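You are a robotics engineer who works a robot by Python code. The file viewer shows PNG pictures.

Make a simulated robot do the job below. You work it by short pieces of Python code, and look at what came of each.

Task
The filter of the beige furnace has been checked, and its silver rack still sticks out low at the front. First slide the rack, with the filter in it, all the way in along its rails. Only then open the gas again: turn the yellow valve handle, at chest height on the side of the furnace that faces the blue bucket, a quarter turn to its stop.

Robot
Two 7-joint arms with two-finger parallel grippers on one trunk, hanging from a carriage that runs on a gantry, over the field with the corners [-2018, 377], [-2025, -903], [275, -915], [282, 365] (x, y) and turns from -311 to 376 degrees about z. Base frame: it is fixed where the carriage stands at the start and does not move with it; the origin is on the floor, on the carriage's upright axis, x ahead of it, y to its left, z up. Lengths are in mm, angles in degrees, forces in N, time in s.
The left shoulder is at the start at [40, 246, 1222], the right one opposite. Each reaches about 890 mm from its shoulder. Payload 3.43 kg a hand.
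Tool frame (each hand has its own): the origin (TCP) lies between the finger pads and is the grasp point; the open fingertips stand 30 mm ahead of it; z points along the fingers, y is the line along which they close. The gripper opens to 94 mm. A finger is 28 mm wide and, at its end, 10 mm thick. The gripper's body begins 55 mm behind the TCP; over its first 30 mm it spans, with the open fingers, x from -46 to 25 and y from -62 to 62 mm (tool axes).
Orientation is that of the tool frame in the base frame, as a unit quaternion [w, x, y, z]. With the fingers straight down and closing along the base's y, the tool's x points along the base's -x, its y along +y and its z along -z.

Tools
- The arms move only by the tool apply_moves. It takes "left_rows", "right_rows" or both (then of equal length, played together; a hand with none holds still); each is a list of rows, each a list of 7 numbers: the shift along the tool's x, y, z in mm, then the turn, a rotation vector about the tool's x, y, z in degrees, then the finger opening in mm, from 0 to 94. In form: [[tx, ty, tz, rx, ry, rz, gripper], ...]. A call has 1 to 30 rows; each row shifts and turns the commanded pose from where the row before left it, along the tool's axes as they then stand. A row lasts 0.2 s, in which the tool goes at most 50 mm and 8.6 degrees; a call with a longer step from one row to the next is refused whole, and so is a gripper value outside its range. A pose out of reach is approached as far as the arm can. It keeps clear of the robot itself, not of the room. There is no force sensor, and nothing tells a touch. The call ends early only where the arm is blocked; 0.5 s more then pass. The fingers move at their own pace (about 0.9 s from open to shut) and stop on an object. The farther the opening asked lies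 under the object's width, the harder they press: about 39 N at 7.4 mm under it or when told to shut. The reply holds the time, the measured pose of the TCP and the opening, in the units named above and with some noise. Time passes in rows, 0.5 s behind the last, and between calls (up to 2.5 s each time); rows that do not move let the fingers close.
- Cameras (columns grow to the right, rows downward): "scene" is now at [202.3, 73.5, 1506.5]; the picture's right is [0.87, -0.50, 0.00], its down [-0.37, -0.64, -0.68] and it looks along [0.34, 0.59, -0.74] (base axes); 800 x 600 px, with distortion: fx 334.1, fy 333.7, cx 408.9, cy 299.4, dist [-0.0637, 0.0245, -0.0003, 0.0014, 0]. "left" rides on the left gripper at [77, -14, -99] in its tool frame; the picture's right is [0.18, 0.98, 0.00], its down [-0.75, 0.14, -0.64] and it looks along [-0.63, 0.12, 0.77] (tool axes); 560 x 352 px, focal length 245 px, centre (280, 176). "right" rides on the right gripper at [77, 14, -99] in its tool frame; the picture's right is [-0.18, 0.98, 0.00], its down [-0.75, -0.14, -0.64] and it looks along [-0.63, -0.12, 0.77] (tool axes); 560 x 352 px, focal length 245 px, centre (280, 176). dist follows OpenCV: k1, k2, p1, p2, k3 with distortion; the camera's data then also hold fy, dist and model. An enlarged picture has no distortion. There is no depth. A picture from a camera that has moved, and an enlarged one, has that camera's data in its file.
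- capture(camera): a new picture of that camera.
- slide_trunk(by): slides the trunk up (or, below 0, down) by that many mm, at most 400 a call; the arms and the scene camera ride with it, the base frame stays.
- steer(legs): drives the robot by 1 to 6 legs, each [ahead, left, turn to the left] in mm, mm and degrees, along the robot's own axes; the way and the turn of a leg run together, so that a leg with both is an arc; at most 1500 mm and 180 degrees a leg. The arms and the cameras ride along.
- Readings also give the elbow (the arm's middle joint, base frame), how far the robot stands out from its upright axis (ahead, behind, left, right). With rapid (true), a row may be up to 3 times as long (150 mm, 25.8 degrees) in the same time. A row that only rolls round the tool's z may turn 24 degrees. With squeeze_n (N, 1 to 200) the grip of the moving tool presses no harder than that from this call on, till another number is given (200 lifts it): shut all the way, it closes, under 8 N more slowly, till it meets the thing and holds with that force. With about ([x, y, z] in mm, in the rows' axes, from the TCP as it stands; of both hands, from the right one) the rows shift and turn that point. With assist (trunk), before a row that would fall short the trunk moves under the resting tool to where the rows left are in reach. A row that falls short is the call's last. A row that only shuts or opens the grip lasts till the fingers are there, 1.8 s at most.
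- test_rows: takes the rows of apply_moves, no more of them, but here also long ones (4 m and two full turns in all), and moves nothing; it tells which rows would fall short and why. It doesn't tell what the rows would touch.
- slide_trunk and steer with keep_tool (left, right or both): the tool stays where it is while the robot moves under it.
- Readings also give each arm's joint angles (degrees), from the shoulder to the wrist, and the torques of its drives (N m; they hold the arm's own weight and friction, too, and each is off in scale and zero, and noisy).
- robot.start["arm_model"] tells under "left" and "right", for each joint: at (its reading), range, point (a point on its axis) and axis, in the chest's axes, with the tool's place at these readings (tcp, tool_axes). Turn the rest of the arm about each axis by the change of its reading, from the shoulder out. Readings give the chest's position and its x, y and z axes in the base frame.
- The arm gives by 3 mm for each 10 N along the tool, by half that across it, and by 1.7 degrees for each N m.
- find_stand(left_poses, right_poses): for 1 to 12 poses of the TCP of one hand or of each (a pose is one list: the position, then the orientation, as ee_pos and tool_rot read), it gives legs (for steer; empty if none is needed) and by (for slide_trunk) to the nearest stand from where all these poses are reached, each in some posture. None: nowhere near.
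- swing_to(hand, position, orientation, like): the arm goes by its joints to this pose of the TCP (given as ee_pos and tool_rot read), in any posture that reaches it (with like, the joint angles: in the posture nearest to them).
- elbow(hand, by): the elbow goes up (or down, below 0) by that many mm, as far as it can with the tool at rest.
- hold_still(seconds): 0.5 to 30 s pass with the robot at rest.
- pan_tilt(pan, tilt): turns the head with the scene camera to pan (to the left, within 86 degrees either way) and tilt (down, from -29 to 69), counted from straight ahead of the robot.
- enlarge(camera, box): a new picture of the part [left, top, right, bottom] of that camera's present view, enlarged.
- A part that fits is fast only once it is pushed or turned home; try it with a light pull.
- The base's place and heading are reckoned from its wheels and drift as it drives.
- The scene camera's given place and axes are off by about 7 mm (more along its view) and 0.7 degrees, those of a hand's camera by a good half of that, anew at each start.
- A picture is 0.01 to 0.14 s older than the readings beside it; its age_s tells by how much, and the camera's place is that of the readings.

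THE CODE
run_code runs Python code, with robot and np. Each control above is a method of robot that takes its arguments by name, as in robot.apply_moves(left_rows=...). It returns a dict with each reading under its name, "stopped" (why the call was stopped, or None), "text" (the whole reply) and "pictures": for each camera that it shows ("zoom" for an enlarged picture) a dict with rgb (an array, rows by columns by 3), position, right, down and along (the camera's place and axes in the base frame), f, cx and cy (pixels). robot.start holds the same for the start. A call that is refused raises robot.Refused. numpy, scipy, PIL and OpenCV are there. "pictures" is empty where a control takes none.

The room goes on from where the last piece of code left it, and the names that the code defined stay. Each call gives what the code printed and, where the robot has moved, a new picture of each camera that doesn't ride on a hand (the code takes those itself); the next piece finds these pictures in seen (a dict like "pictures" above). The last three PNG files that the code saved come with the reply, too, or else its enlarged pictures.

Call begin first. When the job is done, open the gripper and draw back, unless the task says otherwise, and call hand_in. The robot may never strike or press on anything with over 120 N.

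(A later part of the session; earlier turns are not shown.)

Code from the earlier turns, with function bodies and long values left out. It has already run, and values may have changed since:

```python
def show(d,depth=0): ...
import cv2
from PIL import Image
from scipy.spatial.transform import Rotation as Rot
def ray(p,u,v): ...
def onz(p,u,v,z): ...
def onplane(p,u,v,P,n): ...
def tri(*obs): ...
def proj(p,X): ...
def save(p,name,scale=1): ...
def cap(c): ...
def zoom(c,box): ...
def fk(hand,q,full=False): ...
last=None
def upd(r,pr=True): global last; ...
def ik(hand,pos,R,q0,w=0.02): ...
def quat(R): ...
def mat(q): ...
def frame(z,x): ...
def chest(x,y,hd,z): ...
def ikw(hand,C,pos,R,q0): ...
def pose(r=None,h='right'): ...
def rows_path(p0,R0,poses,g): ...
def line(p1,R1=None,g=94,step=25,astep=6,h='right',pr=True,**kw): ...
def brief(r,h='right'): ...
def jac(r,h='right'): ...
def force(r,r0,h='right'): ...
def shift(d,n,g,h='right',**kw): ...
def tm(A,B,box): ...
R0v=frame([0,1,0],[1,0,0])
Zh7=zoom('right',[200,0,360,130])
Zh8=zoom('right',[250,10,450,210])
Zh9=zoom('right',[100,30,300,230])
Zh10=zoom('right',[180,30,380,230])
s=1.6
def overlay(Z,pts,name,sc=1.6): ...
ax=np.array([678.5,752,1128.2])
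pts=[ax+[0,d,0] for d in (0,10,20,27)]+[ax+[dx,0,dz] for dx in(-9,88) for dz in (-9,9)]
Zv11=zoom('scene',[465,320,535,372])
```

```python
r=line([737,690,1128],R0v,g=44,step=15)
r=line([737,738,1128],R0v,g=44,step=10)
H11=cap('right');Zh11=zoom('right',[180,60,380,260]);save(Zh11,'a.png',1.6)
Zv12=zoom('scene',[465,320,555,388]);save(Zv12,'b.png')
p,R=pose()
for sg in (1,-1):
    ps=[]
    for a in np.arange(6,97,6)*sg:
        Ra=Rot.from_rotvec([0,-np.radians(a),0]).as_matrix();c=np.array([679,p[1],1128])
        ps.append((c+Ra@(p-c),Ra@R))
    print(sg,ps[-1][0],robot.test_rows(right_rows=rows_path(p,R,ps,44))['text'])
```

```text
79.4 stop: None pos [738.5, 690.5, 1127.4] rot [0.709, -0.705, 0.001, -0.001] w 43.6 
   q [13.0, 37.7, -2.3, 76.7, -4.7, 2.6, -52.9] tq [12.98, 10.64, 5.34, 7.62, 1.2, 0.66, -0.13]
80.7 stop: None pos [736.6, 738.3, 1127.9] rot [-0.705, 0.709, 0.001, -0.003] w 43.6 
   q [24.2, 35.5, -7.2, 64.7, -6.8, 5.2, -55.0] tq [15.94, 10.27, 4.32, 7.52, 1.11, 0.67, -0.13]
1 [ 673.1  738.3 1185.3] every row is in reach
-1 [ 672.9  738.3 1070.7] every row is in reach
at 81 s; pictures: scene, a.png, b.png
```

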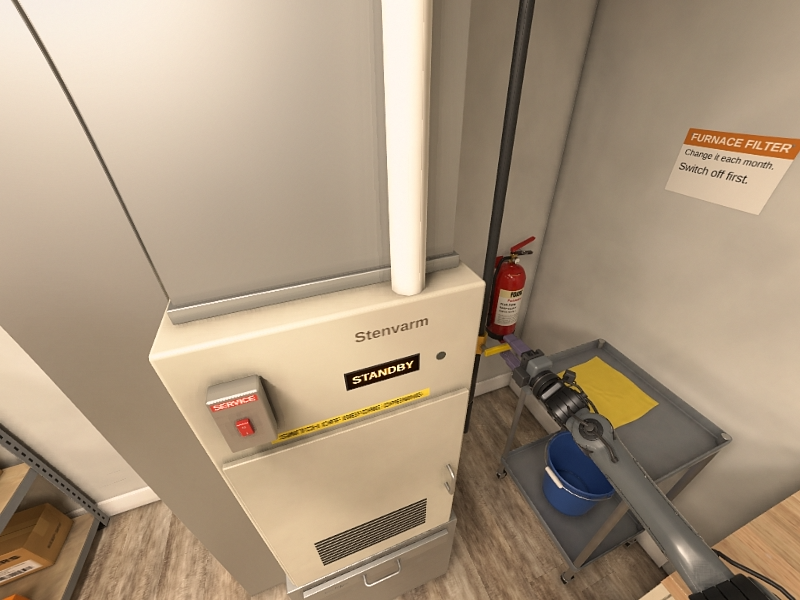

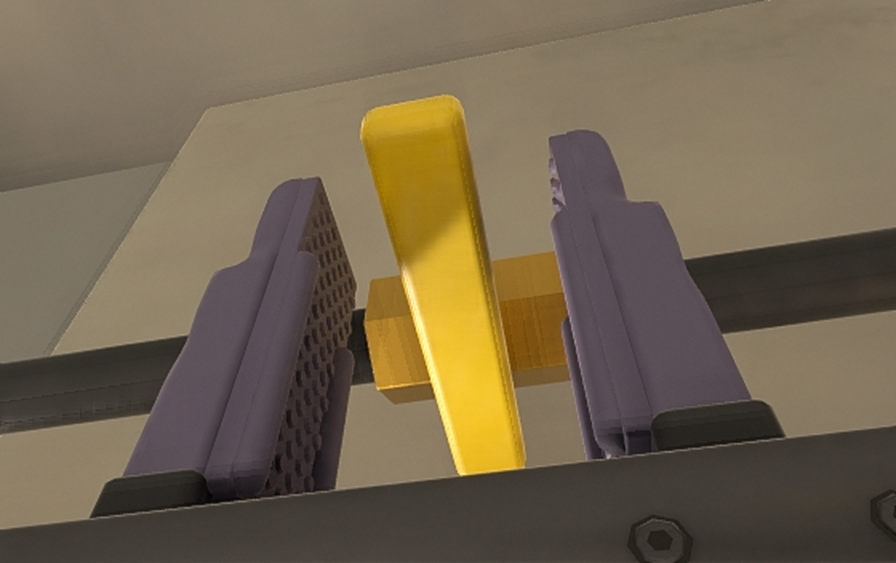

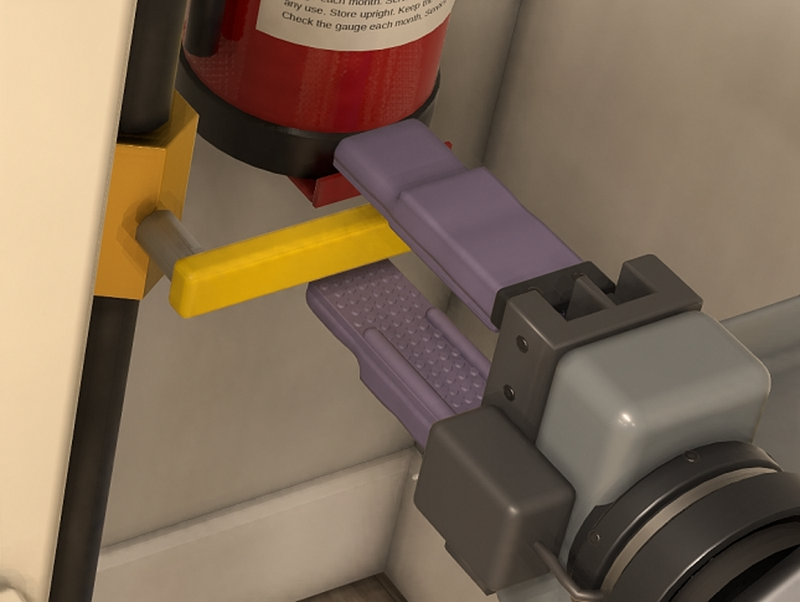

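```python
r=shift([0,1,0.7],1,44)
r=upd(robot.apply_moves(right_rows=[[0,0,0,0,0,0,0]],squeeze_n=35),False);brief(r)
r=upd(robot.hold_still(seconds=0.5),False);brief(r)
rv0=r;pv0,Rv0=pose()
Zh12=zoom('right',[180,60,380,260]);save(Zh12,'a.png',1.6)
about=Rv0.T@(np.array([679,pv0[1],1128.3])-pv0);about[1]=0;about[2]=0;print(about)
def ang(r=None):
    p,R=pose(r);return np.degrees(np.arctan2(R[2,0],R[0,0])),np.degrees(np.arctan2(p[2]-1128.3,p[0]-679)),np.hypot(p[2]-1128.3,p[0]-679)
def turn(a,n,g=0):
    r0=last
    r=upd(robot.apply_moves(right_rows=[[0,0,0,0,0,-a/n,g]]*n,about=[float(v) for v in about]),False);brief(r)
    print('   ang',np.array(ang(r)),'F',force(r,rv0));return r
print(ang())
turn(2,1);turn(2,1)
Zv13=zoom('scene',[465,320,555,388]);save(Zv13,'b.png')
```

```text
81.1 stop: None pos [736.3, 738.7, 1129.4] rot [-0.705, 0.709, 0.001, -0.003] w 43.6 
   q [24.3, 35.5, -7.2, 64.6, -6.9, 5.1, -55.0] tq [16.44, 10.63, 4.18, 6.95, 1.11, 0.74, -0.18]
82.5 stop: None pos [736.4, 738.6, 1129.6] rot [-0.705, 0.709, 0.002, -0.002] w 17.5 
   q [24.4, 35.6, -7.3, 64.6, -6.8, 5.2, -55.1] tq [16.62, 9.79, 4.61, 7.05, 1.14, 0.66, -0.09]
83.0 stop: None pos [736.4, 738.6, 1129.6] rot [-0.705, 0.709, 0.002, -0.002] w 17.5 
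   q [24.4, 35.6, -7.3, 64.6, -6.9, 5.2, -55.1] tq [16.22, 9.57, 4.42, 7.12, 1.18, 0.66, -0.16]
[-57.4   0.    0. ]
(np.float64(-0.0009170094089725683), np.float64(1.2974178053982186), np.float64(57.41471936707518))
83.5 stop: None pos [736.5, 738.7, 1130.1] rot [-0.707, 0.708, 0.011, 0.008] w 17.2 
   q [24.4, 35.9, -7.8, 64.9, -6.5, 5.0, -56.0] tq [17.18, 10.71, 4.66, 7.76, 1.26, 1.03, -0.41]
   ang [ 1.5  1.8 57.5] F [ 1.1 -0.1  1.6 -0.1 -0.4  0.6]
84.1 stop: None pos [736.0, 739.4, 1132.4] rot [-0.706, 0.708, 0.022, 0.018] w 17.9 
   q [24.4, 36.3, -8.3, 65.2, -6.0, 4.8, -57.2] tq [16.56, 10.4, 4.42, 7.87, 1.51, 0.98, -0.52]
   ang [ 3.2  4.1 57.1] F [-0.7 -2.6  1.4  0.1 -0.5 -0.1]
at 84 s; pictures: scene, a.png, b.png
```

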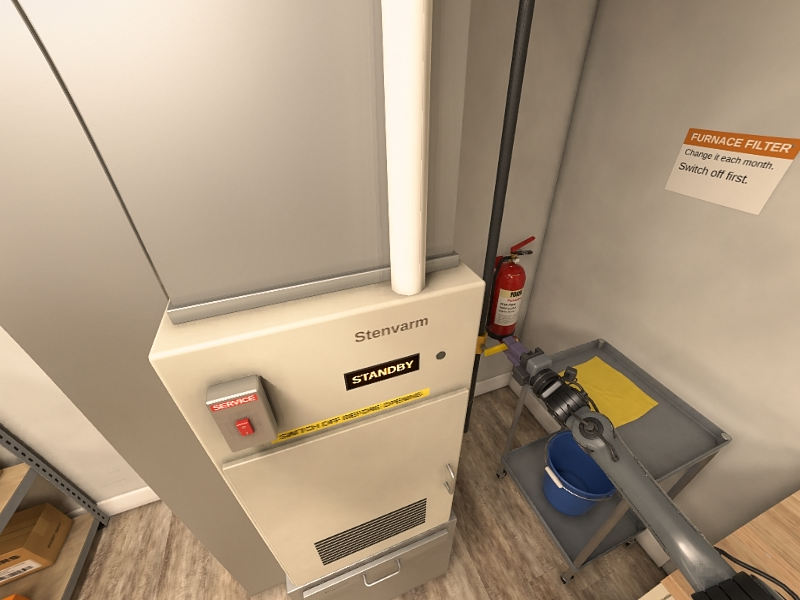

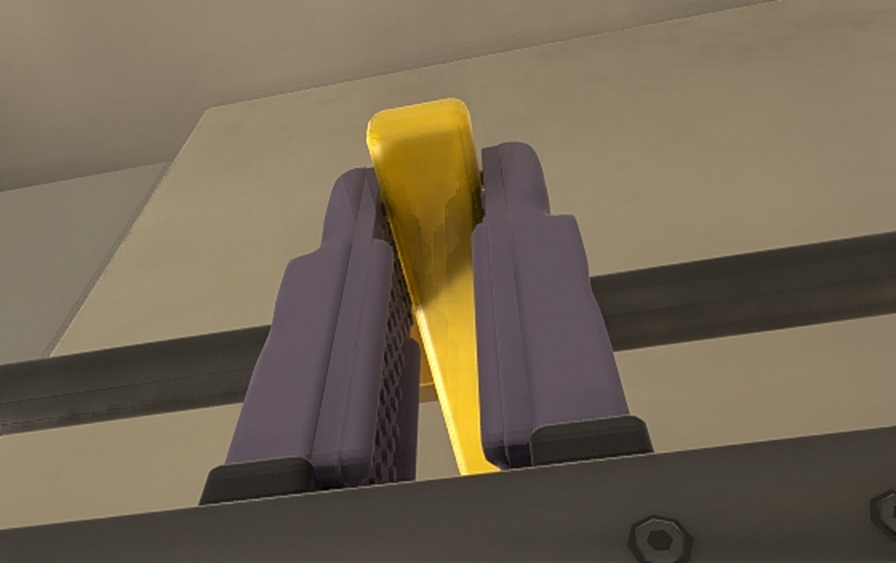

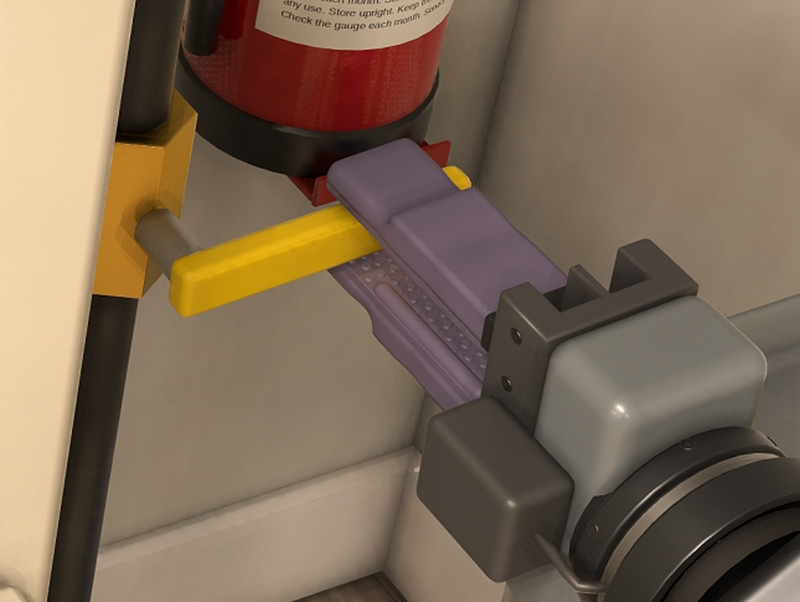

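```python
for i in range(4):
    r=turn(3,1);F=force(r,rv0)
    if np.linalg.norm(F[:3])>18 or r['right_width']>20.5: break
Zv14=zoom('scene',[465,310,555,378]);save(Zv14,'b.png')
Zh14=zoom('right',[180,60,380,260]);save(Zh14,'a.png',1.6)
```

```text
84.7 stop: None pos [736.1, 739.6, 1136.5] rot [-0.706, 0.706, 0.042, 0.038] w 17.9 
   q [24.5, 37.1, -9.3, 65.8, -5.4, 4.4, -59.2] tq [16.62, 10.64, 4.55, 7.59, 1.27, 0.81, -0.57]
   ang [ 6.5  8.2 57.7] F [ 0.3 -1.6  1.5 -0.2 -0.5  0.2]
85.3 stop: None pos [735.1, 738.2, 1138.7] rot [-0.704, 0.705, 0.06, 0.057] w 18.0 
   q [24.5, 37.8, -10.3, 66.3, -4.7, 4.0, -61.1] tq [15.98, 10.57, 4.72, 6.65, 1.4, 0.55, -0.58]
   ang [ 9.5 10.5 57.1] F [ 1.3 -0.3 -0.3  0.1 -0.4  0.1]
85.9 stop: None pos [735.0, 739.5, 1141.1] rot [-0.703, 0.703, 0.076, 0.073] w 18.0 
   q [24.6, 38.4, -11.1, 66.8, -4.2, 3.6, -62.9] tq [14.7, 10.89, 4.07, 5.81, 1.24, 0.28, -0.71]
   ang [12.1 12.9 57.4] F [ 1.9 -1.1 -1.7 -0.  -0.7  0.2]
86.4 stop: None pos [735.2, 739.7, 1145.7] rot [-0.7, 0.702, 0.093, 0.091] w 18.0 
   q [24.6, 39.1, -12.1, 67.4, -3.5, 3.2, -64.8] tq [14.93, 10.29, 4.29, 6.16, 1.17, 0.29, -0.77]
   ang [15.  17.2 58.8] F [ 0.8 -1.3 -1.4  0.  -0.5 -0.1]
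at 86 s; pictures: scene, b.png, a.png
```

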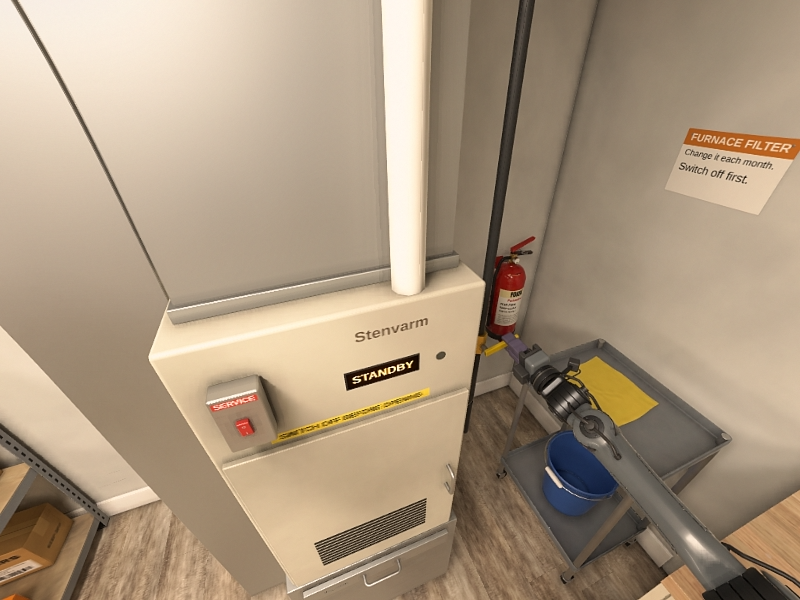

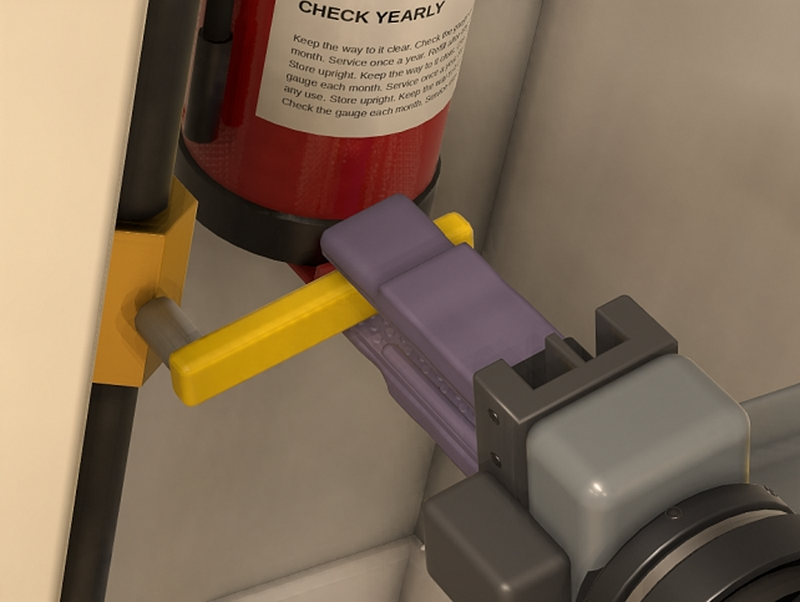

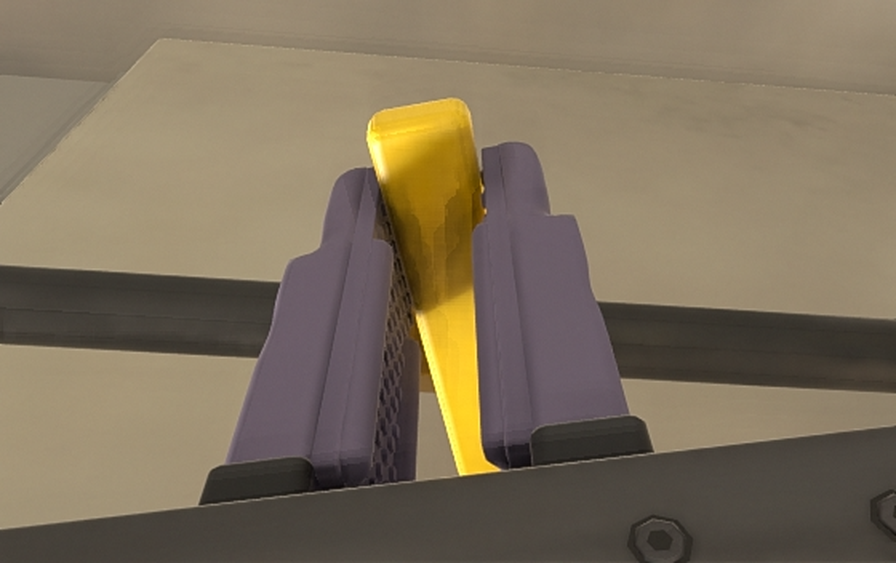

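```python
for i in range(5):
    r=turn(14,4);F=force(r,rv0)
    if r['stopped'] or np.linalg.norm(F[:3])>25 or r['right_width']>21: break
Zv15=zoom('scene',[460,290,560,365]);save(Zv15,'b.png')
H15=cap('right');save(H15,'a.png',1.5)
```

```text
87.6 stop: None pos [729.5, 738.5, 1159.3] rot [-0.684, 0.685, 0.178, 0.176] w 18.0 
   q [25.0, 41.2, -14.9, 70.1, -1.7, 0.9, -75.6] tq [14.39, 9.5, 4.05, 4.77, 0.9, 0.1, -0.74]
   ang [29.  31.5 59.3] F [ 2.7  4.4 -4.9  0.5 -0.3  0.1]
88.8 stop: None pos [721.1, 737.7, 1171.3] rot [-0.657, 0.659, 0.26, 0.259] w 17.4 
   q [25.7, 44.1, -19.6, 72.9, 1.4, -1.7, -85.6] tq [13.11, 9.56, 3.88, 3.79, 0.55, -0.14, -0.77]
   ang [43.  45.6 60.2] F [ 3.8  4.  -6.5  0.6 -0.3  0.2]
90.0 stop: None pos [709.1, 738.7, 1180.8] rot [0.622, -0.622, -0.337, -0.337] w 17.2 
   q [27.0, 46.5, -24.3, 75.4, 4.4, -4.3, -96.1] tq [12.48, 10.1, 4.55, 2.18, 0.26, -0.34, -0.87]
   ang [56.9 60.2 60.5] F [ 7.2  7.1 -8.4  0.7 -0.1  0.7]
91.2 stop: None pos [695.8, 737.7, 1188.4] rot [0.577, -0.577, -0.409, -0.409] w 17.2 
   q [28.6, 48.5, -29.2, 77.5, 7.1, -6.7, -107.1] tq [10.96, 9.66, 4.22, 0.44, 0.2, -1.03, -0.96]
   ang [70.7 74.4 62.4] F [  7.8  10.4 -12.1   1.3   0.    0. ]
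92.3 stop: None pos [681.0, 739.4, 1192.0] rot [0.524, -0.523, -0.475, -0.476] w 17.2 
   q [30.4, 49.9, -34.1, 79.2, 10.0, -8.9, -118.7] tq [10.26, 10.73, 4.28, -0.84, -0.12, -1.46, -0.89]
   ang [84.5 88.2 63.7] F [ 10.   11.6 -12.7   0.9   0.1   0.2]
at 92 s; pictures: scene, b.png, a.png
```

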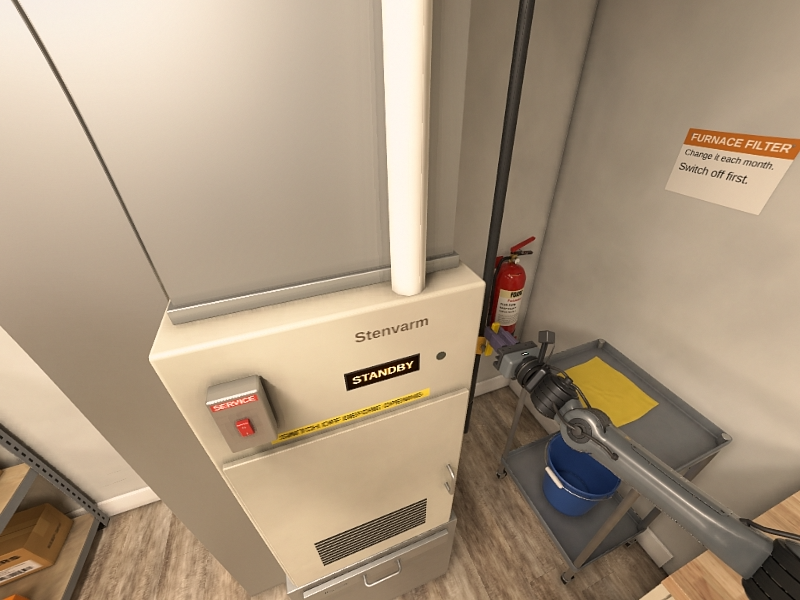

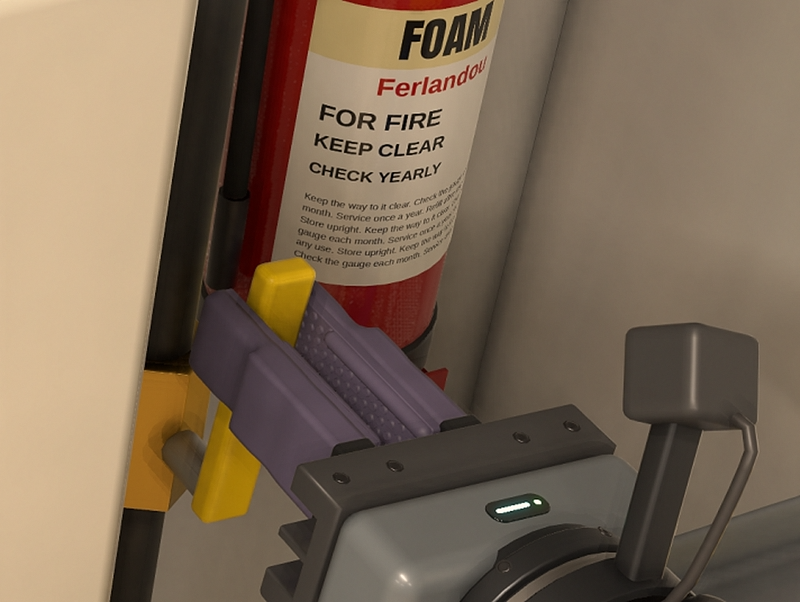

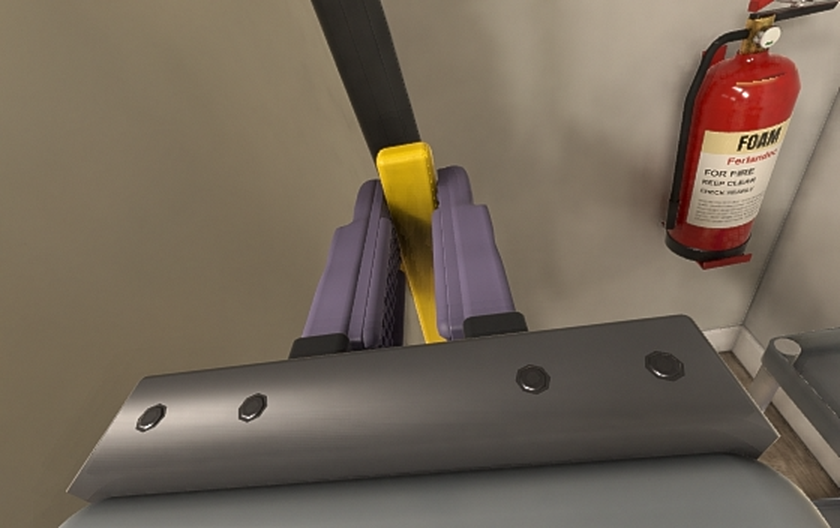

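```python
rv1=last
for i in range(6):
    r=turn(2,1);F=force(r,rv1);print('   dF',F,'stem torque',F[4]+0.058*F[0])
    if r['stopped'] or abs(F[4]+0.058*F[0])>1.0 or r['right_width']>20.5: break
Zv16=zoom('scene',[460,290,560,365]);save(Zv16,'b.png')
H16=cap('right');save(H16,'a.png',1.5)
```

```text
92.8 stop: None pos [679.4, 738.4, 1191.3] rot [0.517, -0.513, -0.484, -0.485] w 17.2 
   q [30.6, 50.0, -34.8, 79.3, 10.5, -8.9, -120.3] tq [9.7, 10.91, 4.39, -0.32, 0.44, -1.45, -0.93]
   ang [86.5 89.6 63. ] F [  8.7   6.5 -12.7   1.5   0.1  -0.4]
   dF [-1.2 -5.3  0.1  0.5 -0.  -0.6] stem torque -0.0891122838112501
93.3 stop: None pos [677.4, 739.2, 1192.2] rot [0.508, -0.503, -0.494, -0.495] w 17.3 
   q [30.9, 50.2, -35.6, 79.4, 11.0, -9.1, -122.3] tq [9.77, 10.82, 4.59, -0.92, 0.33, -1.55, -0.94]
   ang [88.7 91.4 63.9] F [  9.5   9.5 -13.5   1.5   0.2  -0.3]
   dF [-0.3 -2.4 -0.7  0.6  0.  -0.5] stem torque 0.03107934392647648
94.1 stop: None pos [674.0, 739.1, 1192.4] rot [-0.501, 0.498, 0.499, 0.502] w 17.2 
   q [31.1, 50.3, -36.1, 79.7, 11.5, -9.6, -123.8] tq [10.22, 11.05, 4.44, -0.01, 0.26, -1.25, -1.01]
   ang [90.1 94.5 64.3] F [  8.7   7.3 -11.8   1.2  -0.   -0.1]
   dF [-1.  -4.7  1.1  0.2 -0.1 -0.2] stem torque -0.18107175942852016
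94.5 stop: None pos [673.9, 739.1, 1192.2] rot [-0.495, 0.492, 0.504, 0.509] w 18.0 
   q [31.3, 50.2, -36.7, 79.6, 12.0, -9.7, -125.1] tq [9.57, 9.91, 3.86, 0.62, -0.24, -1.22, -1.31]
   ang [91.5 94.6 64.1] F [  6.4   6.9 -12.3   1.1  -0.1  -0.5]
   dF [-3.3 -5.2  0.6  0.1 -0.2 -0.5] stem torque -0.42950413367323736
94.9 stop: None pos [673.9, 739.1, 1191.9] rot [-0.486, 0.484, 0.512, 0.517] w 19.0 
   q [31.6, 50.4, -37.3, 79.6, 12.2, -9.8, -126.5] tq [11.5, 7.84, 3.09, 2.97, -0.77, -0.37, -1.47]
   ang [93.4 94.6 63.8] F [  2.2  10.7 -10.3   0.8  -0.4  -0.2]
   dF [-7.5 -1.6  2.7 -0.2 -0.5 -0.3] stem torque -0.9495874124270345
95.4 stop: None pos [674.1, 739.7, 1191.3] rot [-0.478, 0.475, 0.52, 0.525] w 20.2 
   q [31.8, 50.6, -37.9, 79.6, 12.6, -9.9, -128.1] tq [11.79, 7.54, 2.78, 3.48, -0.9, 0.35, -1.58]
   ang [95.3 94.4 63.2] F [  2.3  11.7 -10.8   1.2  -0.6   0.4]
   dF [-7.3 -0.7  2.2  0.1 -0.7  0.4] stem torque -1.1012197490344053
at 95 s; pictures: scene, b.png, a.png
```

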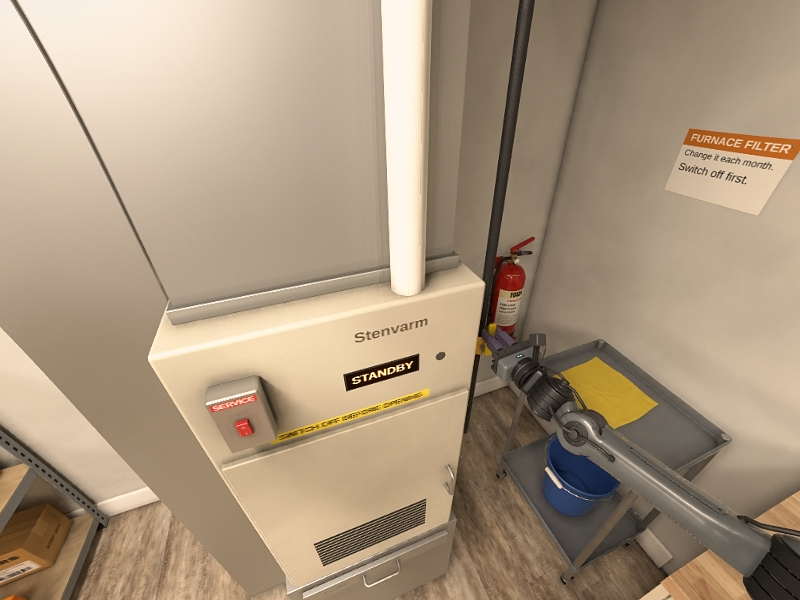

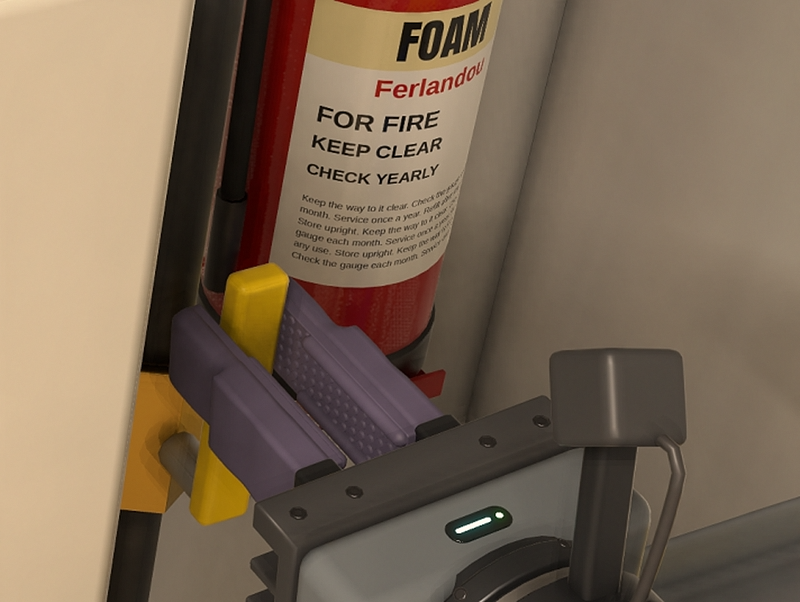

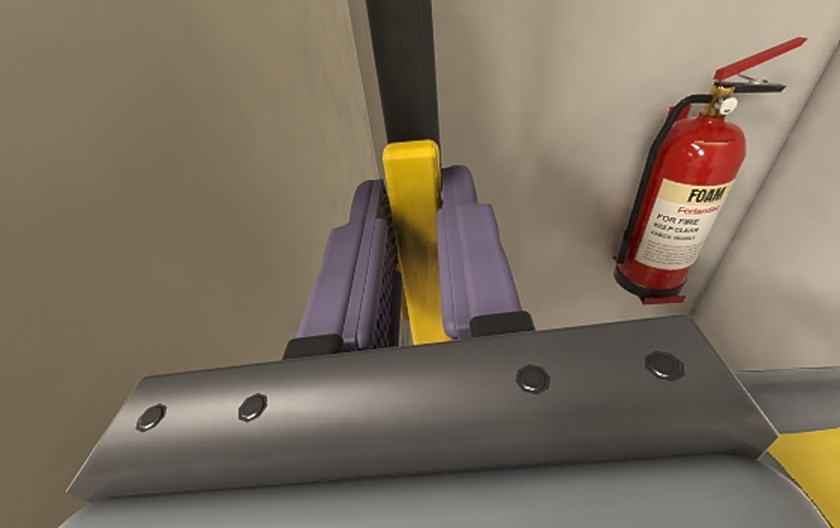

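```python
r=upd(robot.apply_moves(right_rows=[[0,0,0,0,0,0,55]]),False);brief(r)
r=shift([0,-90,0],6,55)
H17=cap('right');Zh17=zoom('right',[190,30,390,230]);save(Zh17,'a.png',1.6)
r=shift([60,-60,0],4,55)
H18=cap('right');save(H18,'c.png',1.5)
Zv17=zoom('scene',[440,290,540,365]);save(Zv17,'b.png')
```

```text
96.2 stop: None pos [671.7, 740.7, 1185.1] rot [-0.465, 0.465, 0.534, 0.531] w 55.0 
   q [32.3, 50.6, -38.9, 79.3, 12.5, -10.0, -130.2] tq [16.86, 9.44, 7.59, 4.71, 1.66, 0.41, -0.15]
97.9 stop: None pos [672.1, 649.1, 1187.0] rot [-0.464, 0.465, 0.534, 0.533] w 55.0 
   q [16.5, 63.9, -36.3, 98.6, 22.2, -15.9, -126.4] tq [11.61, 11.17, 7.93, 3.57, 1.97, 0.38, -0.09]
99.2 stop: None pos [730.9, 588.0, 1187.9] rot [-0.464, 0.464, 0.535, 0.532] w 55.0 
   q [2.5, 78.9, -34.3, 102.6, 32.5, -11.8, -115.8] tq [9.62, 13.6, 7.86, 1.71, 1.96, 0.15, -0.11]
at 99 s; pictures: scene, a.png, c.png, b.png
```

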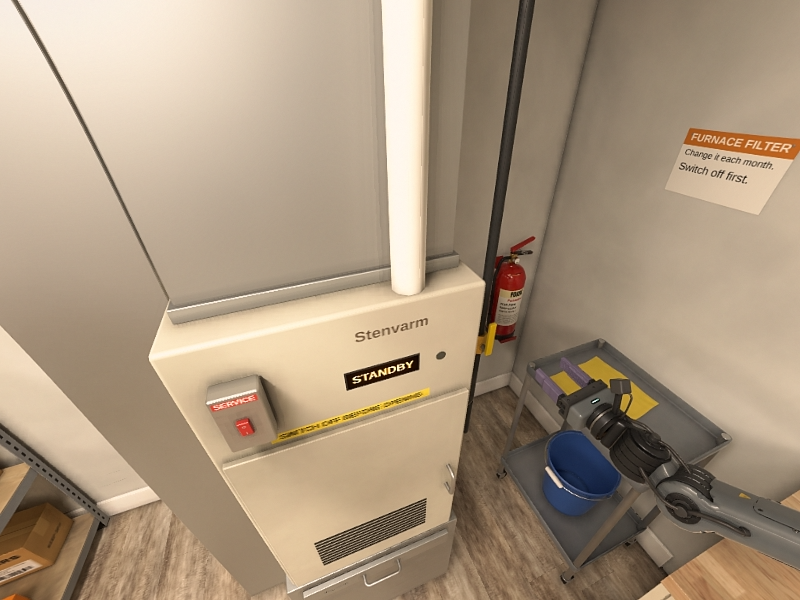

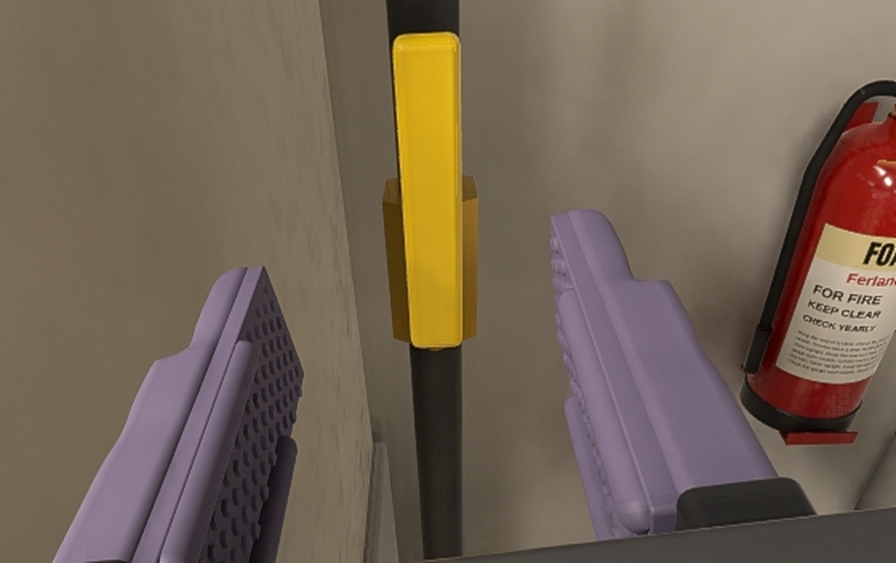

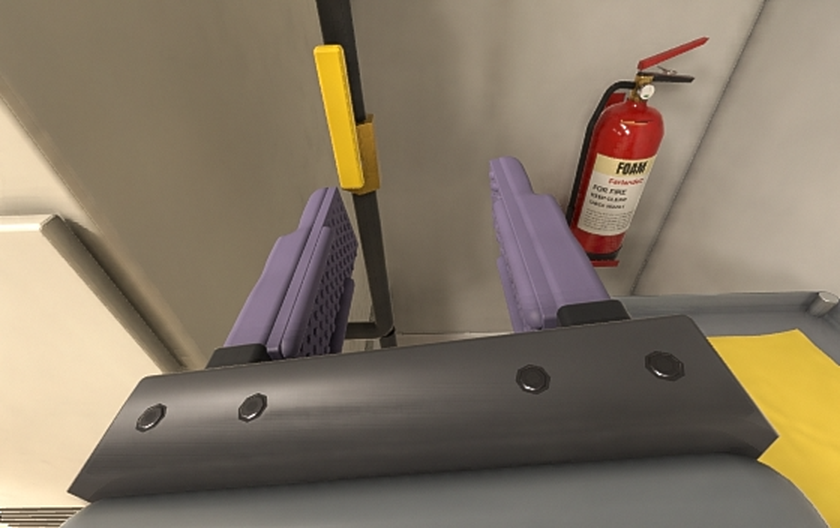

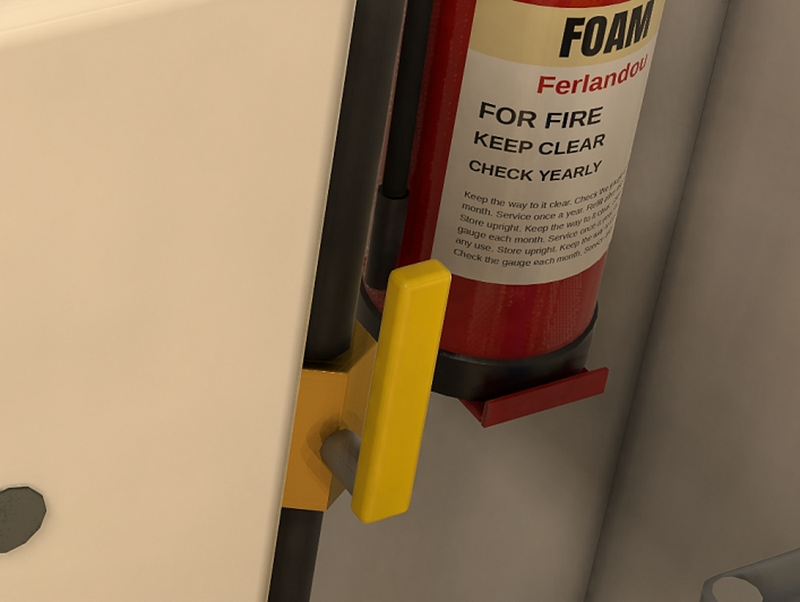

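```python
a=onplane(Zh17,426/s,40/s,[0,751,0],[0,1,0]);b=onplane(Zh17,436/s,343/s,[0,751,0],[0,1,0])
c=onplane(Zh17,422/s,5/s,[0,797,0],[0,1,0]);d=onplane(Zh17,443/s,550/s,[0,797,0],[0,1,0])
print(a,b,np.degrees(np.arctan2((a-b)[2],(a-b)[0])),'pipe',np.degrees(np.arctan2((c-d)[2],(c-d)[0])))
r=shift([-40,-40,0],3,94)
r=upd(robot.steer(legs=[[-250,60,0]]),False)
r=upd(robot.hold_still(seconds=3),False)
r=robot.pan_tilt(pan=-15,tilt=45)
Sf=cap('scene')
u,v=proj(Sf,[307,615,470]);save(zoom('scene',[int(u-90),int(v-65),int(u+90),int(v+70)]),'a.png')
u,v=proj(Sf,[480,660,1220]);save(zoom('scene',[int(u-190),int(v-120),int(u+130),int(v+120)]),'b.png')
```

```text
[ 675.   751.  1222.6] [ 674.8  751.  1126.2] 89.85065066208908 pipe 90.06059452957896
100.3 stop: None pos [691.7, 547.3, 1186.6] rot [-0.463, 0.464, 0.535, 0.533] w 94.0 
   q [-3.2, 82.7, -36.4, 112.7, 41.8, -17.6, -120.1] tq [8.6, 13.05, 7.61, 2.27, 1.84, 0.34, -0.13]
at 106 s; pictures: scene, a.png, b.png
```

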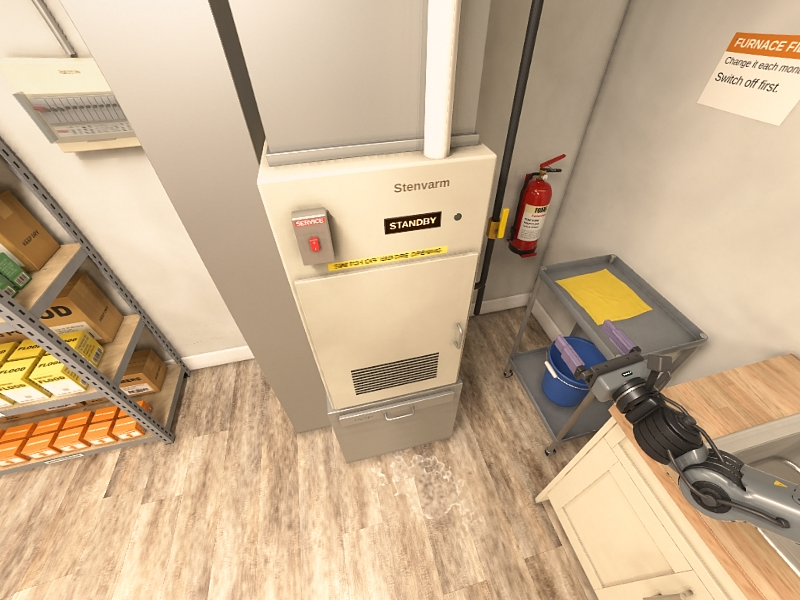

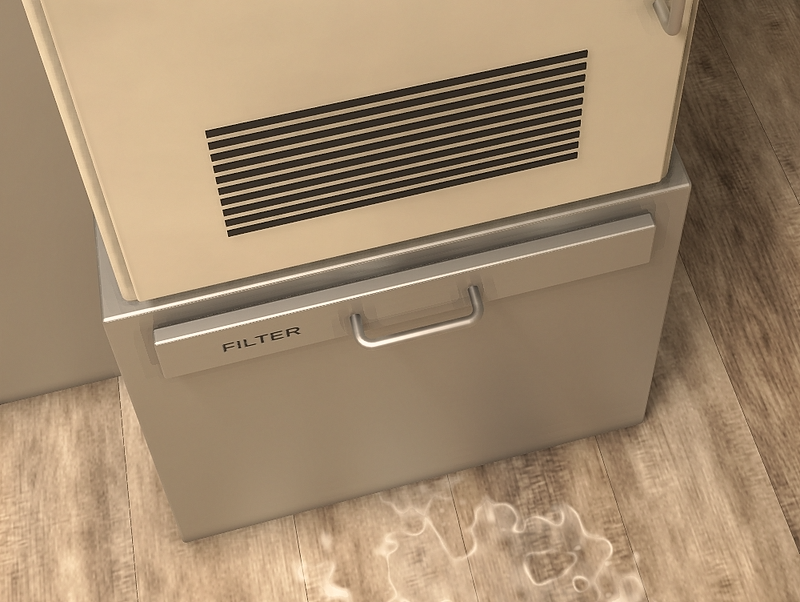

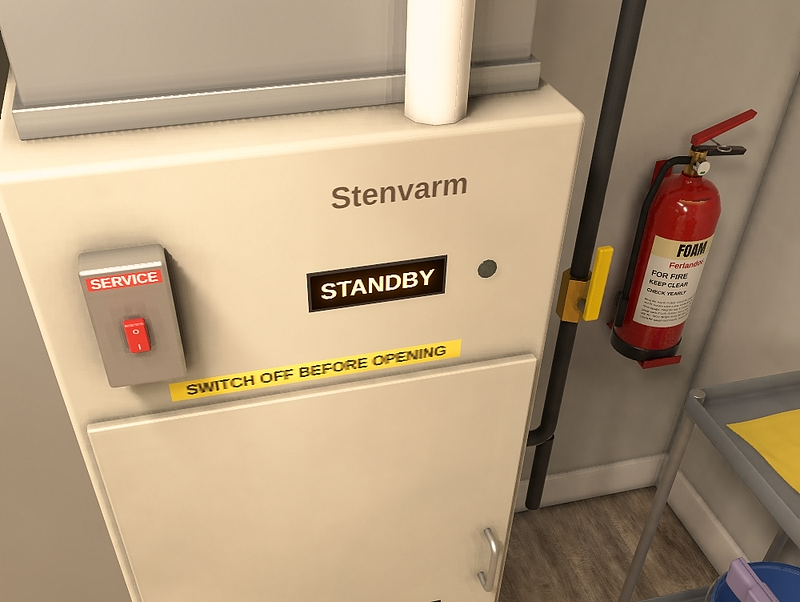

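Request:
hand_in()

```text
Handed in.
```

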